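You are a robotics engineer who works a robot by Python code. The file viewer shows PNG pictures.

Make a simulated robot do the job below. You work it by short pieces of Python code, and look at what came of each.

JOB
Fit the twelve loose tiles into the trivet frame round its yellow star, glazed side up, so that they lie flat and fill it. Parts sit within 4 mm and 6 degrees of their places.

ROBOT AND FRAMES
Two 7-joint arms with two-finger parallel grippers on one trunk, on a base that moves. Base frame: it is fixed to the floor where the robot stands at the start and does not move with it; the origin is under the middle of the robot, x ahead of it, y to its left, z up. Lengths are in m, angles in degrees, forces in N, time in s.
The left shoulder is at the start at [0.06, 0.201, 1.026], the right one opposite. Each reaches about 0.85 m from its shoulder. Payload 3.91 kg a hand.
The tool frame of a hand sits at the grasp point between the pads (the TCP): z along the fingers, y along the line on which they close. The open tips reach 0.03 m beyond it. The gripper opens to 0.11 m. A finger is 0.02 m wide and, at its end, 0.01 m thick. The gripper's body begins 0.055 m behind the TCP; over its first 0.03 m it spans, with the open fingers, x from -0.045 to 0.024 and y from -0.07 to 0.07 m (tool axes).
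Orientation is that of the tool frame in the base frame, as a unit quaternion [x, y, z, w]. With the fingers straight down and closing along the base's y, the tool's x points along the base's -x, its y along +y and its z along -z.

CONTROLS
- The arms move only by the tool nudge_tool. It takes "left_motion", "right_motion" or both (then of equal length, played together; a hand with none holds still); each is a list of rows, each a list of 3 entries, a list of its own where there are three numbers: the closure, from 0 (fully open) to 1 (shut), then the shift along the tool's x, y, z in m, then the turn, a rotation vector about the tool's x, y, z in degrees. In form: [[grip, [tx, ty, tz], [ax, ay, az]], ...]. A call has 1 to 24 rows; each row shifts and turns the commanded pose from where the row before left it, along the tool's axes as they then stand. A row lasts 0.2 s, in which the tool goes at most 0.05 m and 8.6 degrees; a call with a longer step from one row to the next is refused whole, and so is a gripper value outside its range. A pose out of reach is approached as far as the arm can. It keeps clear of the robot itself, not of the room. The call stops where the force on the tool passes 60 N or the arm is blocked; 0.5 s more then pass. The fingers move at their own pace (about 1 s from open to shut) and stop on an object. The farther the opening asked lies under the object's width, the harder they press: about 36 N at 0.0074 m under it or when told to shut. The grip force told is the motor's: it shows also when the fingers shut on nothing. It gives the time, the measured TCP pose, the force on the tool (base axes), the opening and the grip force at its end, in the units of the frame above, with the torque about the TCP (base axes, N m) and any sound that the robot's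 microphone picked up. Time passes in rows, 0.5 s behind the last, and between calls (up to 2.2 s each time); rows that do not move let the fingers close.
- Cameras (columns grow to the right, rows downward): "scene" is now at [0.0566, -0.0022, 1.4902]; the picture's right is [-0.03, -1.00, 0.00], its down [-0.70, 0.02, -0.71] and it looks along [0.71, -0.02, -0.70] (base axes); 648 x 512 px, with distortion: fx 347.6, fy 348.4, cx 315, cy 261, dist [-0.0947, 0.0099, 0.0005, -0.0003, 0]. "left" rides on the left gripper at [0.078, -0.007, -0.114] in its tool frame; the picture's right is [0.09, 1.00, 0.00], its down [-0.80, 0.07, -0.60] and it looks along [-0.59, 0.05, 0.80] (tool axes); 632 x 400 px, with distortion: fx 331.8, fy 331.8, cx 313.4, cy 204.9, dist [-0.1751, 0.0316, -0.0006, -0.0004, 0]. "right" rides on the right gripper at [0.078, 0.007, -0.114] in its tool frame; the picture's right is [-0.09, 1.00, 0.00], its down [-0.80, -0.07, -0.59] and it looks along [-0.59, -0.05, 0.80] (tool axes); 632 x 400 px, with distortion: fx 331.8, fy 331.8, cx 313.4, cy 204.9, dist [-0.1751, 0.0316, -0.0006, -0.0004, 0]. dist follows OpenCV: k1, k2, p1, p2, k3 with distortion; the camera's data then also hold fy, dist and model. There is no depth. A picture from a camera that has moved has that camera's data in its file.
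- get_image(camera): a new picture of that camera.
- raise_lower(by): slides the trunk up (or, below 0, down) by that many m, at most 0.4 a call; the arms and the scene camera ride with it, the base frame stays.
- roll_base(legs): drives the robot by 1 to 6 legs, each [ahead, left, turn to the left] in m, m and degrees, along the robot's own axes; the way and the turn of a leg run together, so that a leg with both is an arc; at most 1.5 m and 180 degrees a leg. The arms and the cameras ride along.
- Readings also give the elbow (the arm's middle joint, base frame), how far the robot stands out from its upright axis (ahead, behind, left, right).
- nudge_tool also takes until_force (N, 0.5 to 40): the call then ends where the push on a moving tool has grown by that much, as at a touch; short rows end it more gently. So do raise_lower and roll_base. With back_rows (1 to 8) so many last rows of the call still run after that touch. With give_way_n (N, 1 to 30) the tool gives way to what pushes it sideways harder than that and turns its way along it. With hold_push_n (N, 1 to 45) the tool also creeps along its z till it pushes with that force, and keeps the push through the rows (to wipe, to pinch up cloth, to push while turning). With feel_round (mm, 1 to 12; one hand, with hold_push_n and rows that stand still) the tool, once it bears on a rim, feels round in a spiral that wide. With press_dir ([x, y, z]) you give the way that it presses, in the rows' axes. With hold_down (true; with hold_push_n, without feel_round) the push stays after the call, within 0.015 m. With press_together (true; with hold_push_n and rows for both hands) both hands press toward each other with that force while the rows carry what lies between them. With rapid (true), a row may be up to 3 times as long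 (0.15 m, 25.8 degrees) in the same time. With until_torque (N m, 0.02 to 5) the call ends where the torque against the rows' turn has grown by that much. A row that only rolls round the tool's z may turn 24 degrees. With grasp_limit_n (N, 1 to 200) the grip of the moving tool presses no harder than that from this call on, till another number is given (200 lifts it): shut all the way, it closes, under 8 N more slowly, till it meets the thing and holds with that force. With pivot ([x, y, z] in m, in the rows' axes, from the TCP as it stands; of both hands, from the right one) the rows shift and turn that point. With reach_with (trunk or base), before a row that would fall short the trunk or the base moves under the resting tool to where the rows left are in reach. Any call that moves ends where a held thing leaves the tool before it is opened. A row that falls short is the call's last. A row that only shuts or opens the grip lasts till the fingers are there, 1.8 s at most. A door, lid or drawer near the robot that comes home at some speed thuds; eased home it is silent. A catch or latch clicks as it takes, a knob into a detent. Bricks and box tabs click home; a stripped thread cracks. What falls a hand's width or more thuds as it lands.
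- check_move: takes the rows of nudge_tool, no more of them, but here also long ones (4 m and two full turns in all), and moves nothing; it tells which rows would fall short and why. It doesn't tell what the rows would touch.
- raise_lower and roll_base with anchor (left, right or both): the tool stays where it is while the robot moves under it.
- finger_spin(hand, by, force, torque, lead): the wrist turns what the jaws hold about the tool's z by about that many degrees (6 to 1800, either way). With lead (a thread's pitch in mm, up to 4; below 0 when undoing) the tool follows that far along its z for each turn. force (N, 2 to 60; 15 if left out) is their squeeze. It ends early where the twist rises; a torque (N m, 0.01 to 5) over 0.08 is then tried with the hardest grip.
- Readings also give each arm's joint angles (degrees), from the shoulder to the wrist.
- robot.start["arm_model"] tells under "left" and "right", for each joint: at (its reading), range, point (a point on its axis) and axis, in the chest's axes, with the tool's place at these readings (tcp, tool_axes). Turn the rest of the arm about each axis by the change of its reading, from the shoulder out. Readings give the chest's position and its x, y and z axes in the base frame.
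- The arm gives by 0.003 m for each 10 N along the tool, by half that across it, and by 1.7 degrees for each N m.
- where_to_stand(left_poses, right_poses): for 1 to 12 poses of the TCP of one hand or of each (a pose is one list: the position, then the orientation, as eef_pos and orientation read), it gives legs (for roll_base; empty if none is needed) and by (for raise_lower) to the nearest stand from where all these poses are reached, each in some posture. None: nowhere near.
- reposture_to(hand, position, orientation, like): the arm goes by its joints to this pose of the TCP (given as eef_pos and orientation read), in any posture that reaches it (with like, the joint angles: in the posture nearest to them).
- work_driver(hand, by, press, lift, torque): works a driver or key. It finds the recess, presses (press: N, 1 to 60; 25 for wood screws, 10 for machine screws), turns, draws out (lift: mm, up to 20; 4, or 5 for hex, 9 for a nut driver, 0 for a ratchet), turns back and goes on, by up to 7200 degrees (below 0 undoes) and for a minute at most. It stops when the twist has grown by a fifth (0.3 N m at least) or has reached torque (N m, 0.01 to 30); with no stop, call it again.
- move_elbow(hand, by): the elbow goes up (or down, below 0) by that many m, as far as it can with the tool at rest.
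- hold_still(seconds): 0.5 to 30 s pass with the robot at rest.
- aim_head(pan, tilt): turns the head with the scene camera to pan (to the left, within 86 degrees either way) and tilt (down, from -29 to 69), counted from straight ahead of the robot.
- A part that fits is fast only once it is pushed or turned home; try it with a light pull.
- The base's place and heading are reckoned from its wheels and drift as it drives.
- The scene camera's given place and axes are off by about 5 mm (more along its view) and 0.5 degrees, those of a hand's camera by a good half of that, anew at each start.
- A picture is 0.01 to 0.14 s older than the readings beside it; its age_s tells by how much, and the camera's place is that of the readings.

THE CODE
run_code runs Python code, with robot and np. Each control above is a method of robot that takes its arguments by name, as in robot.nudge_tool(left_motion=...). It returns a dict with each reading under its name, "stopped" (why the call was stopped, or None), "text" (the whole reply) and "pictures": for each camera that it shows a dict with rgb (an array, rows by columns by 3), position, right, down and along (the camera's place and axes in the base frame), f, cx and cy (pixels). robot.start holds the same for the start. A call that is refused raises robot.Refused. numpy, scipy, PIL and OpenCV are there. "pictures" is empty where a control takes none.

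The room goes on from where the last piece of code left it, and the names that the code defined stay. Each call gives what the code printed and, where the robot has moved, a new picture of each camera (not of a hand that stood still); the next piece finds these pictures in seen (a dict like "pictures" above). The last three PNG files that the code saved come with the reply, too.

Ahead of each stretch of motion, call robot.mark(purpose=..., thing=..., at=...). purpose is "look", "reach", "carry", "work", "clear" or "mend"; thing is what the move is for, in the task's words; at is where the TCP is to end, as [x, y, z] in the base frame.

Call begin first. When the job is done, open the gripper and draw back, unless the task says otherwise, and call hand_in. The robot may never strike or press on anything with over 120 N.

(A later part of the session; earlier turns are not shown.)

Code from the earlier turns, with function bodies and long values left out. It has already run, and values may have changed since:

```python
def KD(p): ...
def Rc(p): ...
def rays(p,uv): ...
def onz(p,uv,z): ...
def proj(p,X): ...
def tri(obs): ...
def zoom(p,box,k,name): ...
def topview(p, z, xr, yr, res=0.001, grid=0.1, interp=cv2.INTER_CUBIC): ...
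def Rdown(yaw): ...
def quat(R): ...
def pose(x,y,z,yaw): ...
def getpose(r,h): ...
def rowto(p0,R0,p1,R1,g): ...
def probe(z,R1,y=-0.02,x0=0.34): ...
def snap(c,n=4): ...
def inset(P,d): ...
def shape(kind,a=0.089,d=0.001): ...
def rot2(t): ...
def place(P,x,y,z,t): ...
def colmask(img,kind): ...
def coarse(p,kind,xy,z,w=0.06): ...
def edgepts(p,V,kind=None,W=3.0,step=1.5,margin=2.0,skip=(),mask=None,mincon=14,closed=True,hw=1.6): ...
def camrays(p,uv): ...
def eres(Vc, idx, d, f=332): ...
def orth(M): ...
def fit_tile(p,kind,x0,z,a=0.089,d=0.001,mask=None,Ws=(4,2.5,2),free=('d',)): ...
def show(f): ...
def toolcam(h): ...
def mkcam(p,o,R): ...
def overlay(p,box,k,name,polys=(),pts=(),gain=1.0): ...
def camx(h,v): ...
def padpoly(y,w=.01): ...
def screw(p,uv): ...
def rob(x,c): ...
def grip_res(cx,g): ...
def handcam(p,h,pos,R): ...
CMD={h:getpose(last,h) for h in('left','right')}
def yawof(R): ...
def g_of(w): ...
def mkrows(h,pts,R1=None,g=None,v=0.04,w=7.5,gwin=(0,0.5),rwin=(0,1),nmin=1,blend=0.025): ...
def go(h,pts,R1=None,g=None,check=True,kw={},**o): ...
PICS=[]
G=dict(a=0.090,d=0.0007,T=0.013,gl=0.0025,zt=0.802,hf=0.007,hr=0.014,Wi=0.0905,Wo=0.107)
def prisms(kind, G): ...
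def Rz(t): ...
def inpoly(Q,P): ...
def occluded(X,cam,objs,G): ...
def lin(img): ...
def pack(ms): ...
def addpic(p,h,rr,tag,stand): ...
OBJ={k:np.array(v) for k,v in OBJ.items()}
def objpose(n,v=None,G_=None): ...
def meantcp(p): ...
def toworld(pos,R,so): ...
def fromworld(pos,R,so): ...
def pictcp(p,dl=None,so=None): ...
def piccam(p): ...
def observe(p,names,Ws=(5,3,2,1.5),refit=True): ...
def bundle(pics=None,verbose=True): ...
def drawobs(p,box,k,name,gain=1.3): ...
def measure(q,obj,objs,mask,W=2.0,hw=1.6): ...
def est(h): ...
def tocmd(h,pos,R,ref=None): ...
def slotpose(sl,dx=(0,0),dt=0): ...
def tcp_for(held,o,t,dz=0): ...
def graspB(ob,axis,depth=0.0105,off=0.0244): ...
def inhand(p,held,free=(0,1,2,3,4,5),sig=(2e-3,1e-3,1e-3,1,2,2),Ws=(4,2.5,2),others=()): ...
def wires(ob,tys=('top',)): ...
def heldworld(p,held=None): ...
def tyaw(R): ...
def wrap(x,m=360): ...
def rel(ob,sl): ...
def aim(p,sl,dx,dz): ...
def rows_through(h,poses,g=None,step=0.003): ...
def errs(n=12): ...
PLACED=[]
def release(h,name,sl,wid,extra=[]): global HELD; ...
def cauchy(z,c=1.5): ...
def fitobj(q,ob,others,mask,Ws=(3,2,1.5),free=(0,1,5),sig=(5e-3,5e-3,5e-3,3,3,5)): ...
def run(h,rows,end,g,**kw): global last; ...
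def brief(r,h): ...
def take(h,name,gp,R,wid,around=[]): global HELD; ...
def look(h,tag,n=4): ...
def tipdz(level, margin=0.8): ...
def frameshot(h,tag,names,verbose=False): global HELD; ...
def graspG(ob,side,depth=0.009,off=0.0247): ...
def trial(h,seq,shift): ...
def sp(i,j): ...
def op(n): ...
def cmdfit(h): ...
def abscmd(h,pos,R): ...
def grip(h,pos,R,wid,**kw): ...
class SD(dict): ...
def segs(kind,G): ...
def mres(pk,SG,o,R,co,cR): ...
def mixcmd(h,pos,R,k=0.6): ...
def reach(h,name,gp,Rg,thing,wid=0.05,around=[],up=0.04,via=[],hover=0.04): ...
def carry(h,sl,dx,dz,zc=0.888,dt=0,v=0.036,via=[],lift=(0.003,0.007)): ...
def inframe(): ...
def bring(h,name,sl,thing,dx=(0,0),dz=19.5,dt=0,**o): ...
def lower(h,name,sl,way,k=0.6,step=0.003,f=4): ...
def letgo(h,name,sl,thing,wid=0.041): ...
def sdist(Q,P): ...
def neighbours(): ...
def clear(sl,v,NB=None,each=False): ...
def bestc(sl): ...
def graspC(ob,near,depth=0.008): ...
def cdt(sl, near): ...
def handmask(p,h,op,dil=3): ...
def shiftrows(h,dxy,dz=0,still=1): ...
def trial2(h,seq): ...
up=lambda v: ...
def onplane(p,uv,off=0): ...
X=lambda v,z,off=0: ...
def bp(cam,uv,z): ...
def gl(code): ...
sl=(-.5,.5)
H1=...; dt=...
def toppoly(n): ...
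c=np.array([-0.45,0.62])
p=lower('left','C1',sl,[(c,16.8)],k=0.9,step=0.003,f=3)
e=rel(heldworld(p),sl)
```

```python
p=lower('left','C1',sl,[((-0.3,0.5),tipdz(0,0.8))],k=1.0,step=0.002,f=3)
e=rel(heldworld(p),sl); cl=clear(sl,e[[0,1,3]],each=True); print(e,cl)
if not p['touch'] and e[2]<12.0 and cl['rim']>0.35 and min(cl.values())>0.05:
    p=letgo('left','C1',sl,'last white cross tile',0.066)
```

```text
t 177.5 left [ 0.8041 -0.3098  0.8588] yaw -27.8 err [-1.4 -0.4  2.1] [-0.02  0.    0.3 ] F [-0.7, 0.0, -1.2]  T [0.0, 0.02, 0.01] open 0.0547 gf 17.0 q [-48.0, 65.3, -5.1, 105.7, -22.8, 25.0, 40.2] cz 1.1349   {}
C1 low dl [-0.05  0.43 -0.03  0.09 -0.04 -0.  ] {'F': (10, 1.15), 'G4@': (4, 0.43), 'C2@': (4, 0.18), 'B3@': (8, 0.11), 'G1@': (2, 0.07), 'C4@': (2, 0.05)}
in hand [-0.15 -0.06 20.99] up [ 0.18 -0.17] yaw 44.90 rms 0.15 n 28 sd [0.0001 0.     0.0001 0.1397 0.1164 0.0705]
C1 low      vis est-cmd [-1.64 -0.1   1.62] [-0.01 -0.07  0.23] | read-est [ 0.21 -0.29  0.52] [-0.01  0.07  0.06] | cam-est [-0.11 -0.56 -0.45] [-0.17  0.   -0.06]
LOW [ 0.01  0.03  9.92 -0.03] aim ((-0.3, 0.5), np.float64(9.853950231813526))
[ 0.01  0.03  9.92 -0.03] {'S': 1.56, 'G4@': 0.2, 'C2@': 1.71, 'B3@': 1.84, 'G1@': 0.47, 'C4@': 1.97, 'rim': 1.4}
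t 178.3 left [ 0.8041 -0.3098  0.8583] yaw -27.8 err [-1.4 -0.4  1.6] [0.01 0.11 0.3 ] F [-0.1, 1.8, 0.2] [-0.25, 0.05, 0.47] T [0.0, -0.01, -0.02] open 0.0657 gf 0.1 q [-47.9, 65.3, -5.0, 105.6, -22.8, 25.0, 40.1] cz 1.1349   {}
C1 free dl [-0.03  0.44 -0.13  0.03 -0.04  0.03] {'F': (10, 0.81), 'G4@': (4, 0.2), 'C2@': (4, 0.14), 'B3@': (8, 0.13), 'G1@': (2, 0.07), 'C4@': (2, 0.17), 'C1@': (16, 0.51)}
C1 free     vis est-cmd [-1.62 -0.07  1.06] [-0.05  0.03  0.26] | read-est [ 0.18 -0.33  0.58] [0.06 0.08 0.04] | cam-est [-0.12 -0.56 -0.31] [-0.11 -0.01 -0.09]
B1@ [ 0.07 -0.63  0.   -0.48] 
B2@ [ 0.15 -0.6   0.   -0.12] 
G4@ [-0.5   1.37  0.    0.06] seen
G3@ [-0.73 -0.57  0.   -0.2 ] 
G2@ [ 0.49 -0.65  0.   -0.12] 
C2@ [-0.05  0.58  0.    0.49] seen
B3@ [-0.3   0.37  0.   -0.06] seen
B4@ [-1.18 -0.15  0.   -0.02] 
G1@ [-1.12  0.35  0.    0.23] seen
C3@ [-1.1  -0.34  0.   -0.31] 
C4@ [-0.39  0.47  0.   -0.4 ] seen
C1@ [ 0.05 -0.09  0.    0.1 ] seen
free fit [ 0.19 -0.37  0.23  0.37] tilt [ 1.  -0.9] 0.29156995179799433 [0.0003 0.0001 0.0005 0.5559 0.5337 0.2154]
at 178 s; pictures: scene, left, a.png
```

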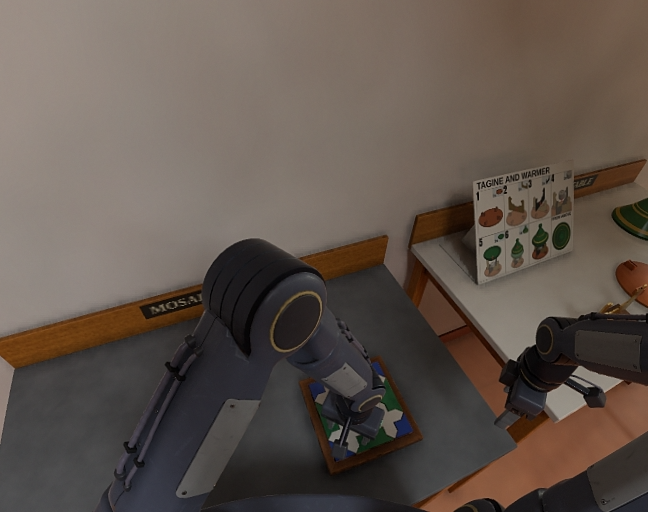

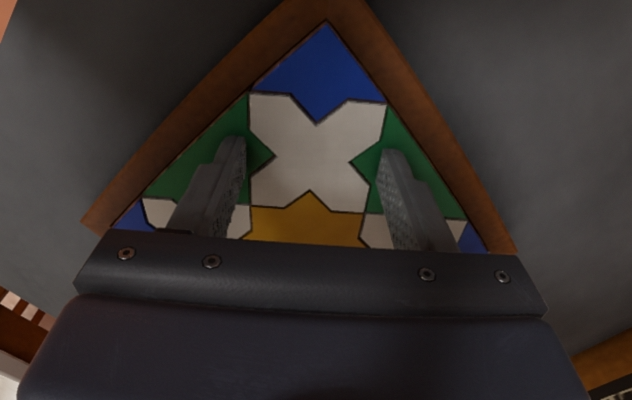

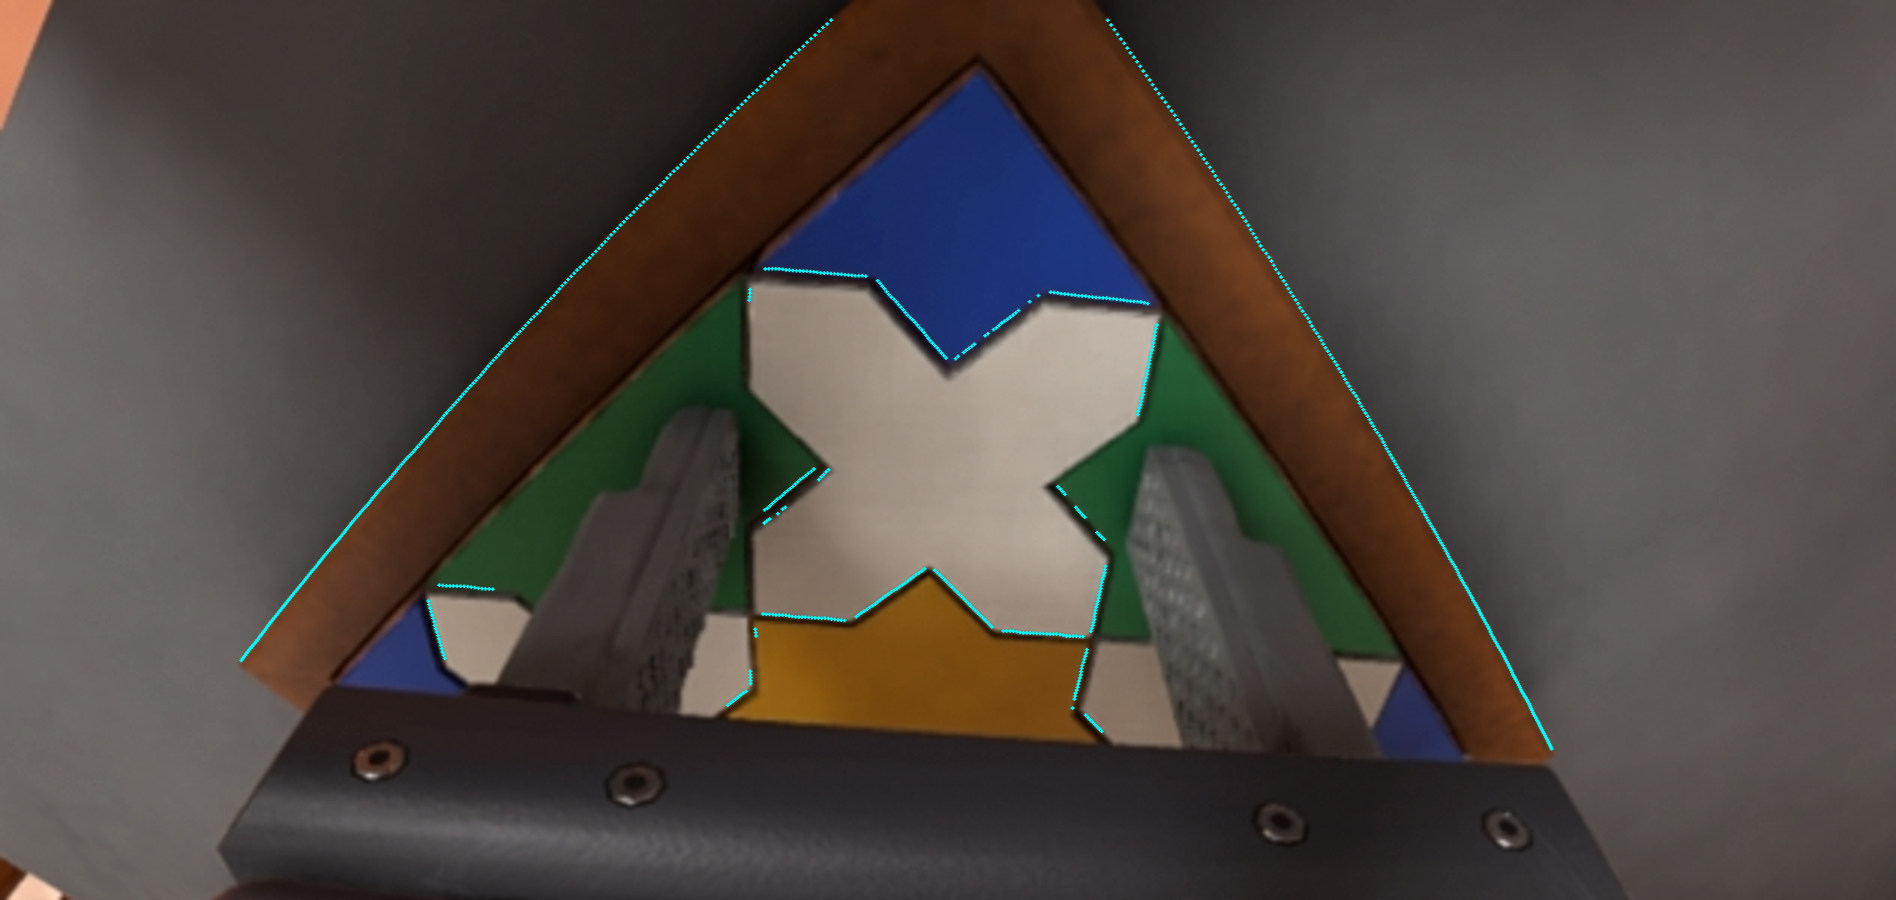

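```python
endp=np.array([0.88,-0.14,1.00])
robot.mark(purpose='clear',thing='trivet frame',at=endp.tolist())
c0=CMD['left'][0]
r=go('left',[c0+[0,0,0.05],endp],None,None,v=0.04,blend=0.02)
look('left','final'); pL=PICS[-1]
pS=snap('scene',8); pR=snap('right',6)
zoom(pS,(290,345,435,485),8,'a.png'); zoom(pL,(0,0,400,260),4,'b.png'); zoom(pR,(100,40,532,300),4,'c.png')
```

```text
t 180.6 left [ 0.8775 -0.1388  1.0038] yaw -27.8 err [-2.5  1.2  3.8] [-0.02  0.    0.3 ] F [0.6, 0.2, 0.1]  T [0.01, 0.02, 0.02] open 0.0657 gf 0.0 q [-26.0, 32.3, -4.5, 113.2, -23.2, 44.6, 13.0] cz 1.1357   {}
at 181 s; pictures: scene, left, a.png, b.png, c.png
```

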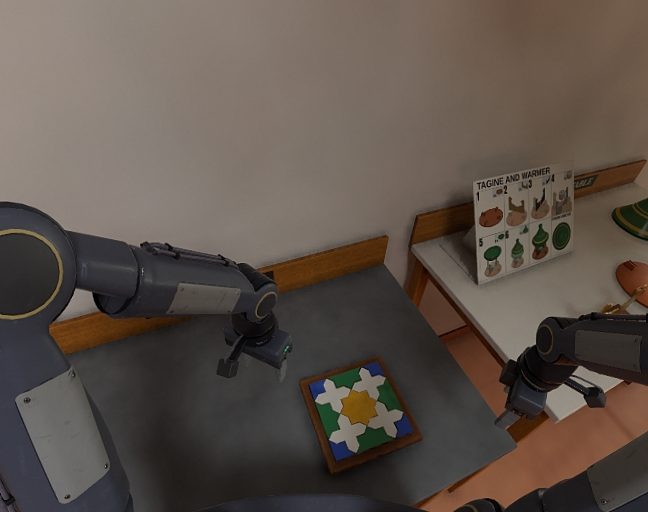

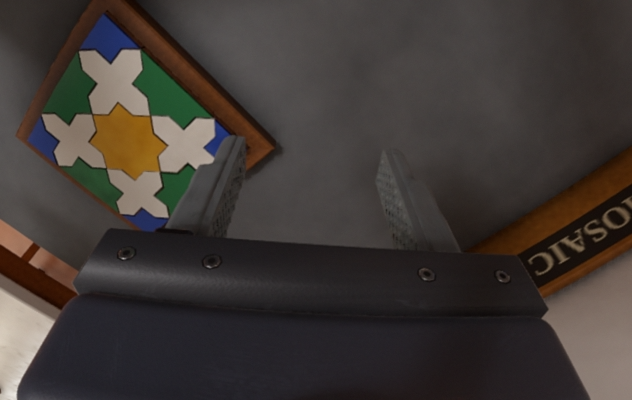

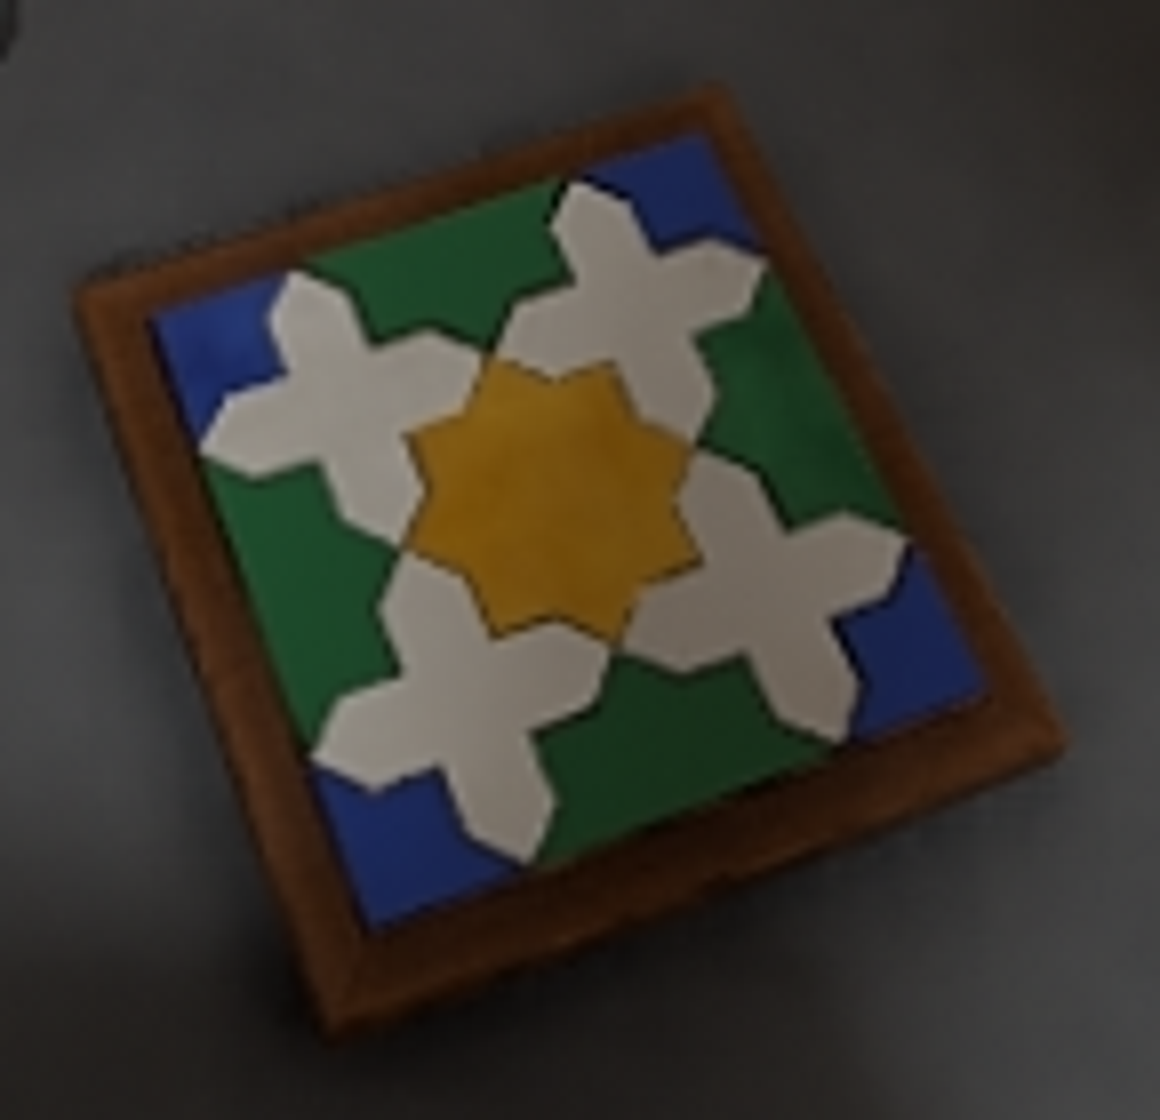

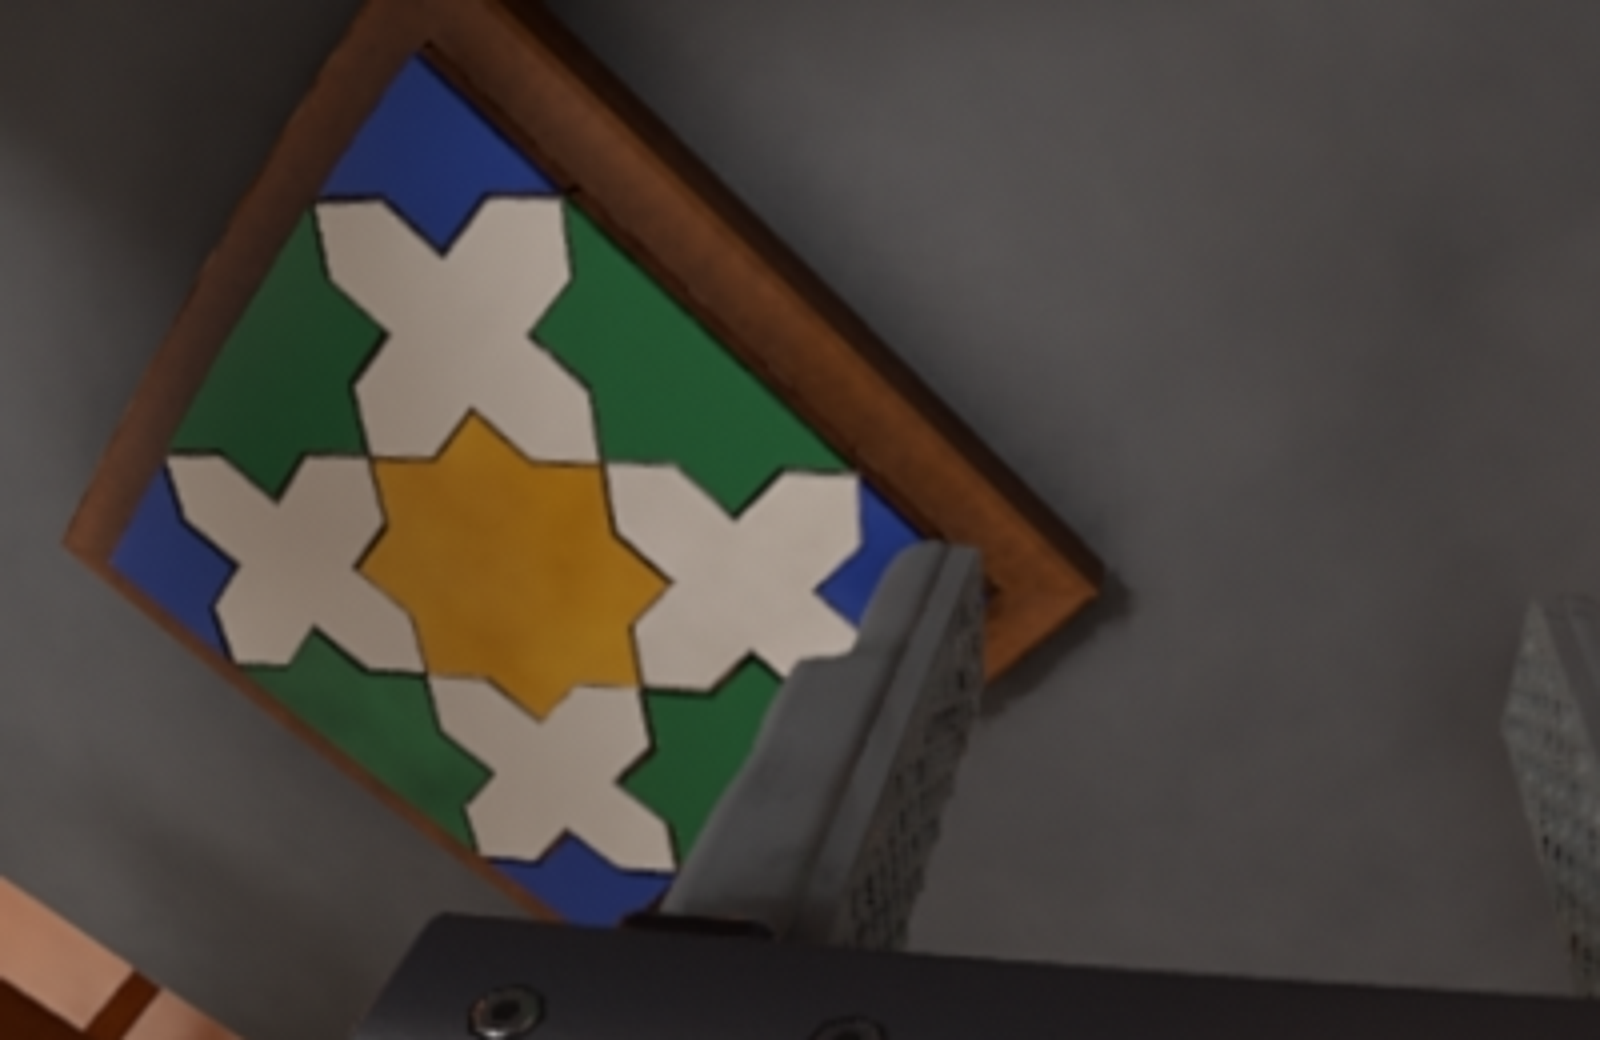

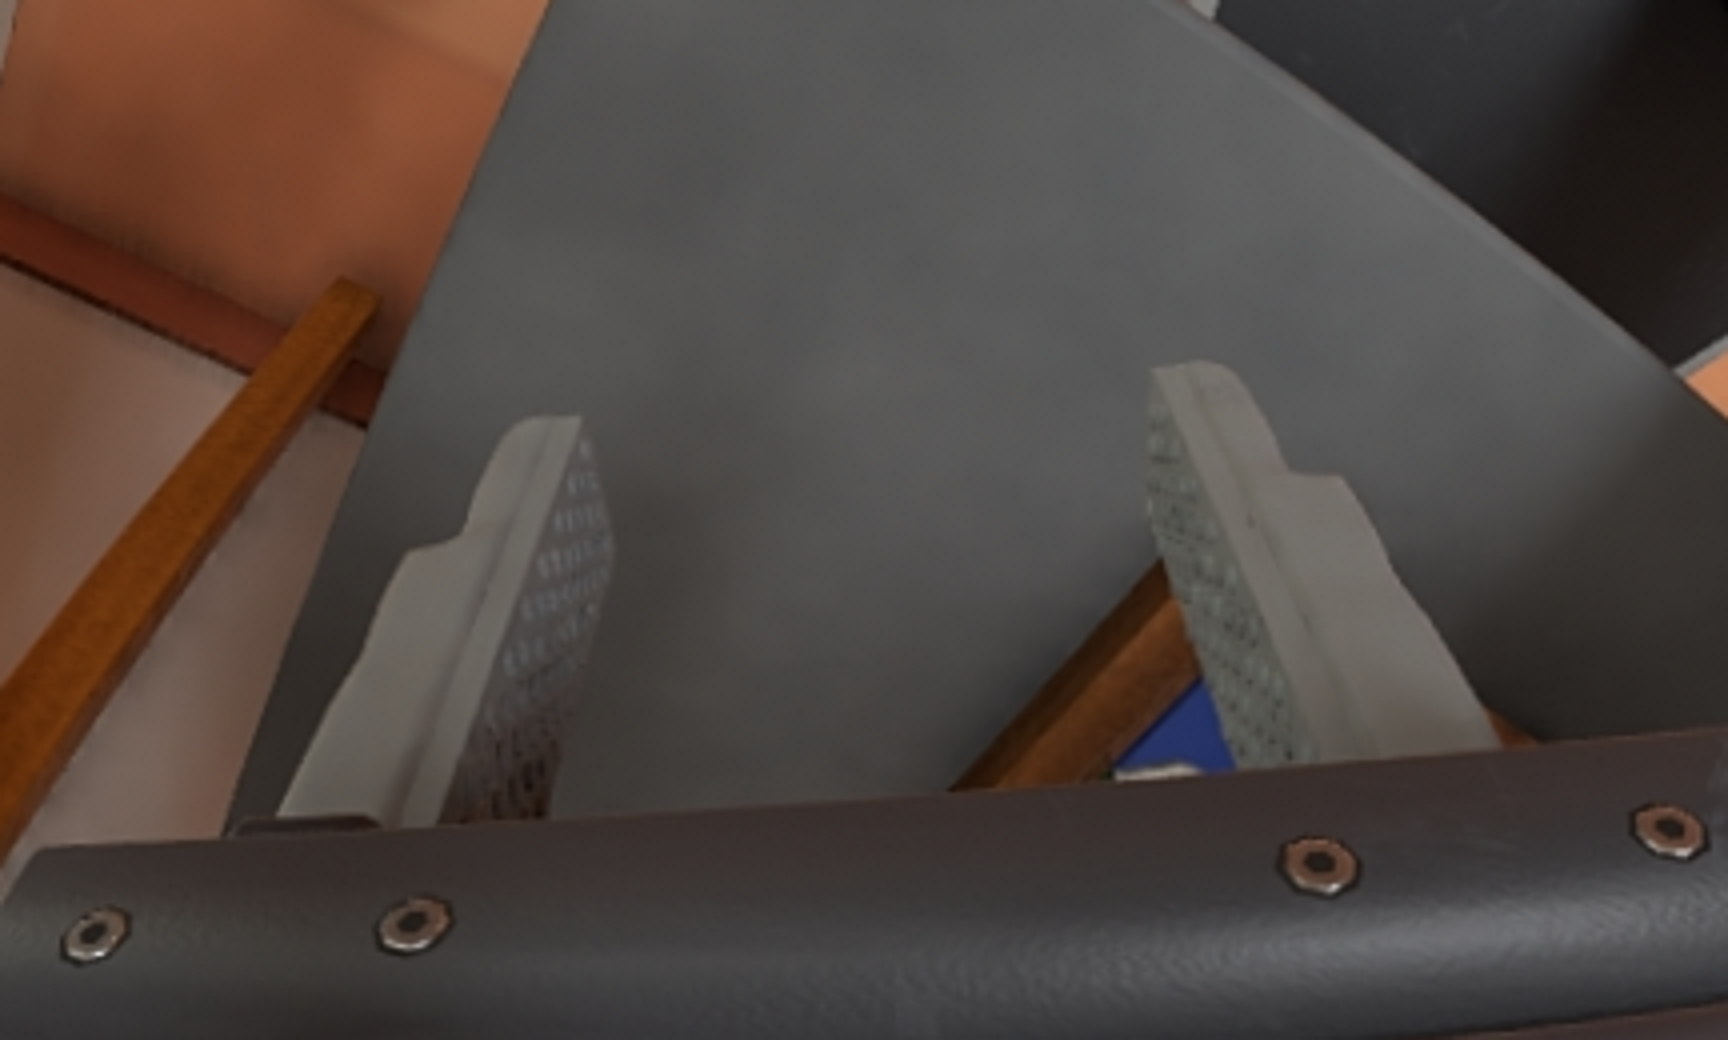

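```python
observe(pL,['F'],Ws=(4,3,2)); bundle(verbose=False)
overlay(piccam(pL)|{'rgb':pL['rgb']},(10,0,290,240),6,'a.png',[toppoly(n) for n,_ in PLACED],[],1.3)
for m,s_ in PLACED:
    e=rel(objpose(m),s_); print(m,s_,'off %.1f mm'%np.hypot(*e[:2]),'turn %.1f'%e[3])
print(len(PLACED),OBJ['F'])
```

```text
B1@ (1, -1) off 0.6 mm turn -0.5
B2@ (-1, -1) off 0.6 mm turn -0.1
G4@ (-1, 0) off 1.5 mm turn 0.1
G3@ (0, -1) off 0.9 mm turn -0.2
G2@ (1, 0) off 0.8 mm turn -0.1
C2@ (-0.5, -0.5) off 0.6 mm turn 0.5
B3@ (-1, 1) off 0.5 mm turn -0.1
B4@ (1, 1) off 1.2 mm turn -0.0
G1@ (0, 1) off 1.2 mm turn 0.2
C3@ (0.5, -0.5) off 1.2 mm turn -0.3
C4@ (0.5, 0.5) off 0.6 mm turn -0.4
C1@ (-0.5, 0.5) off 0.1 mm turn 0.1
12 [ 0.8591 -0.3382 17.504 ]
at 181 s; pictures: a.png
```

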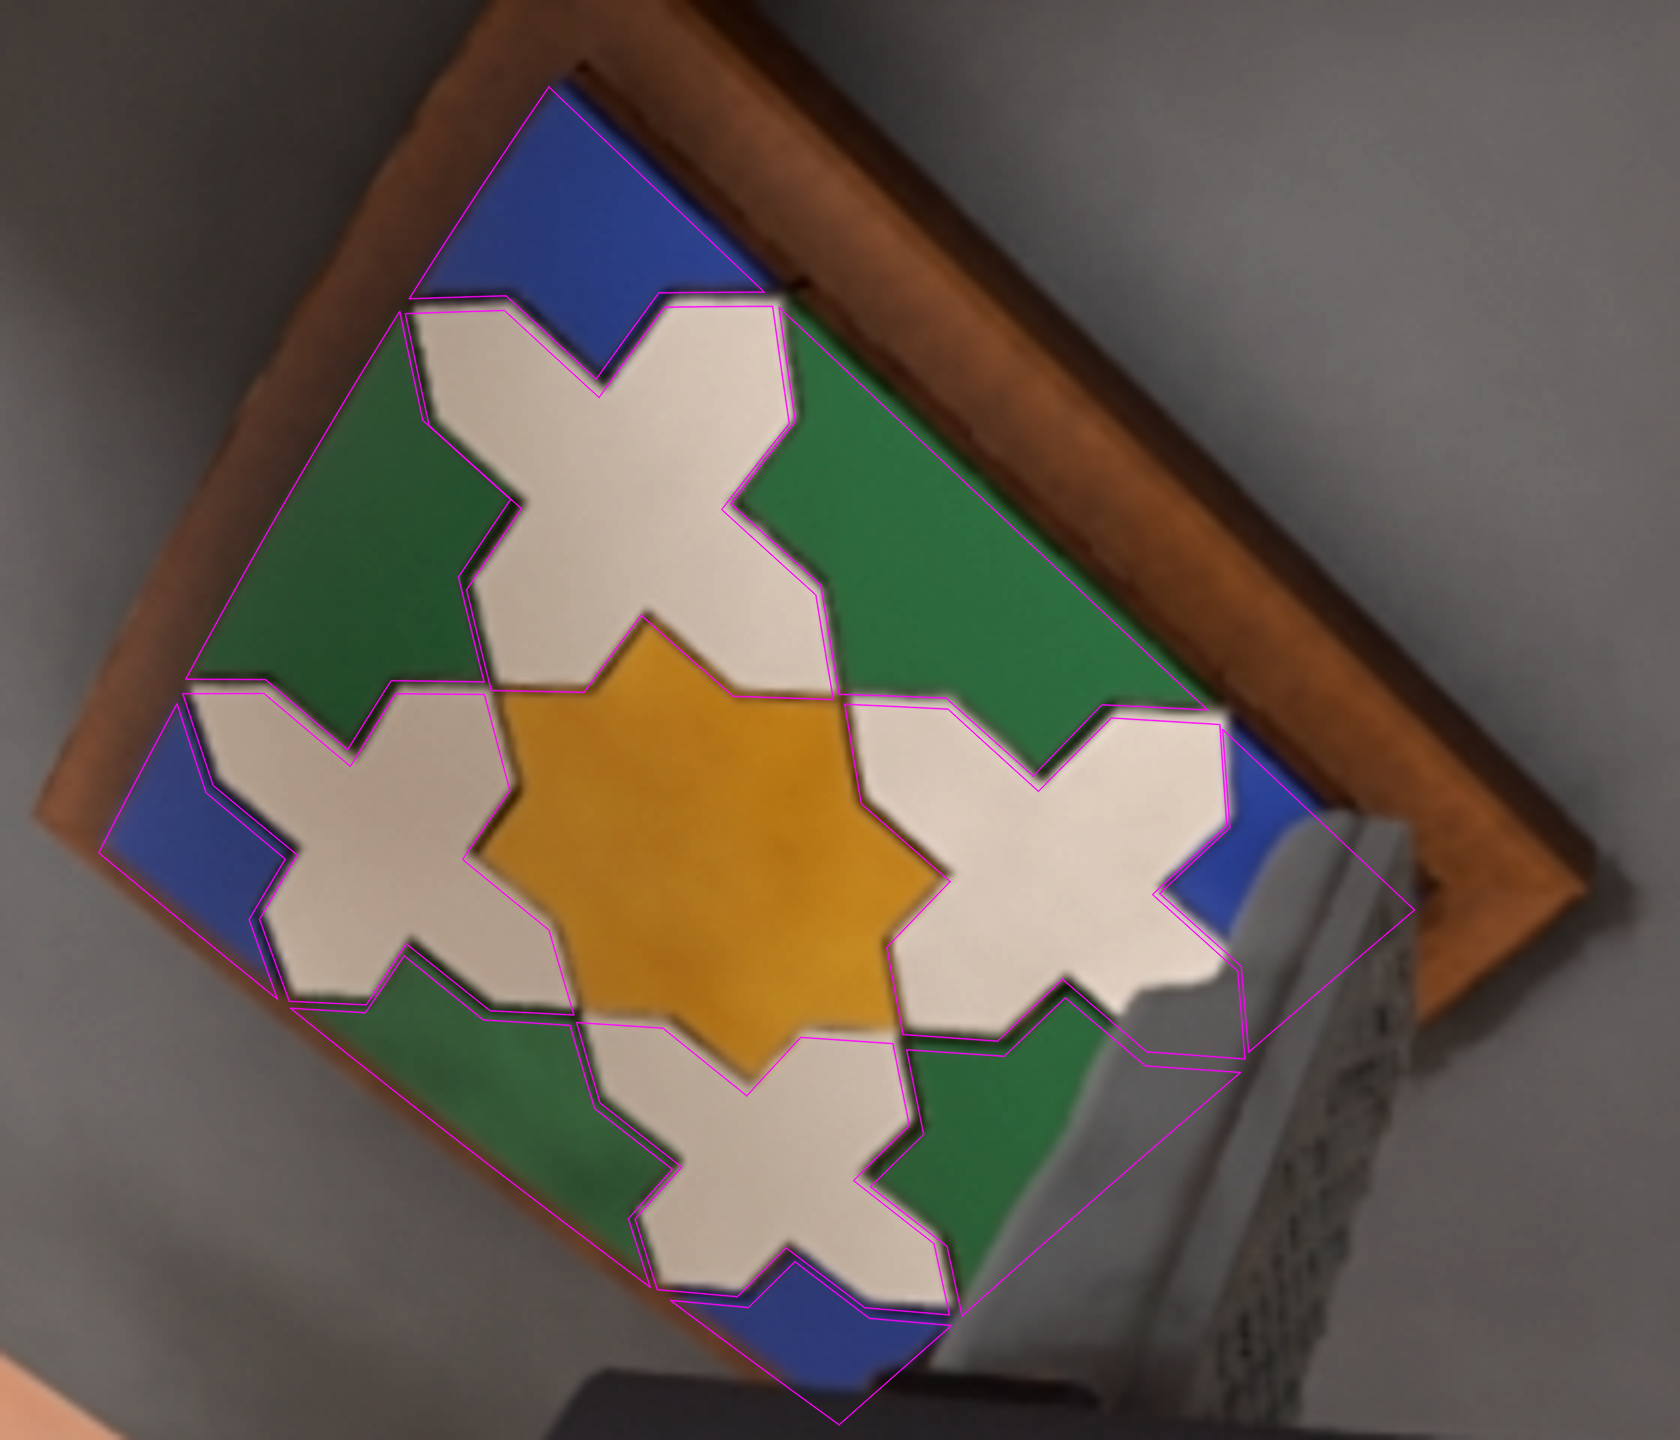

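Request:
hand_in()

```text
Handed in.
```

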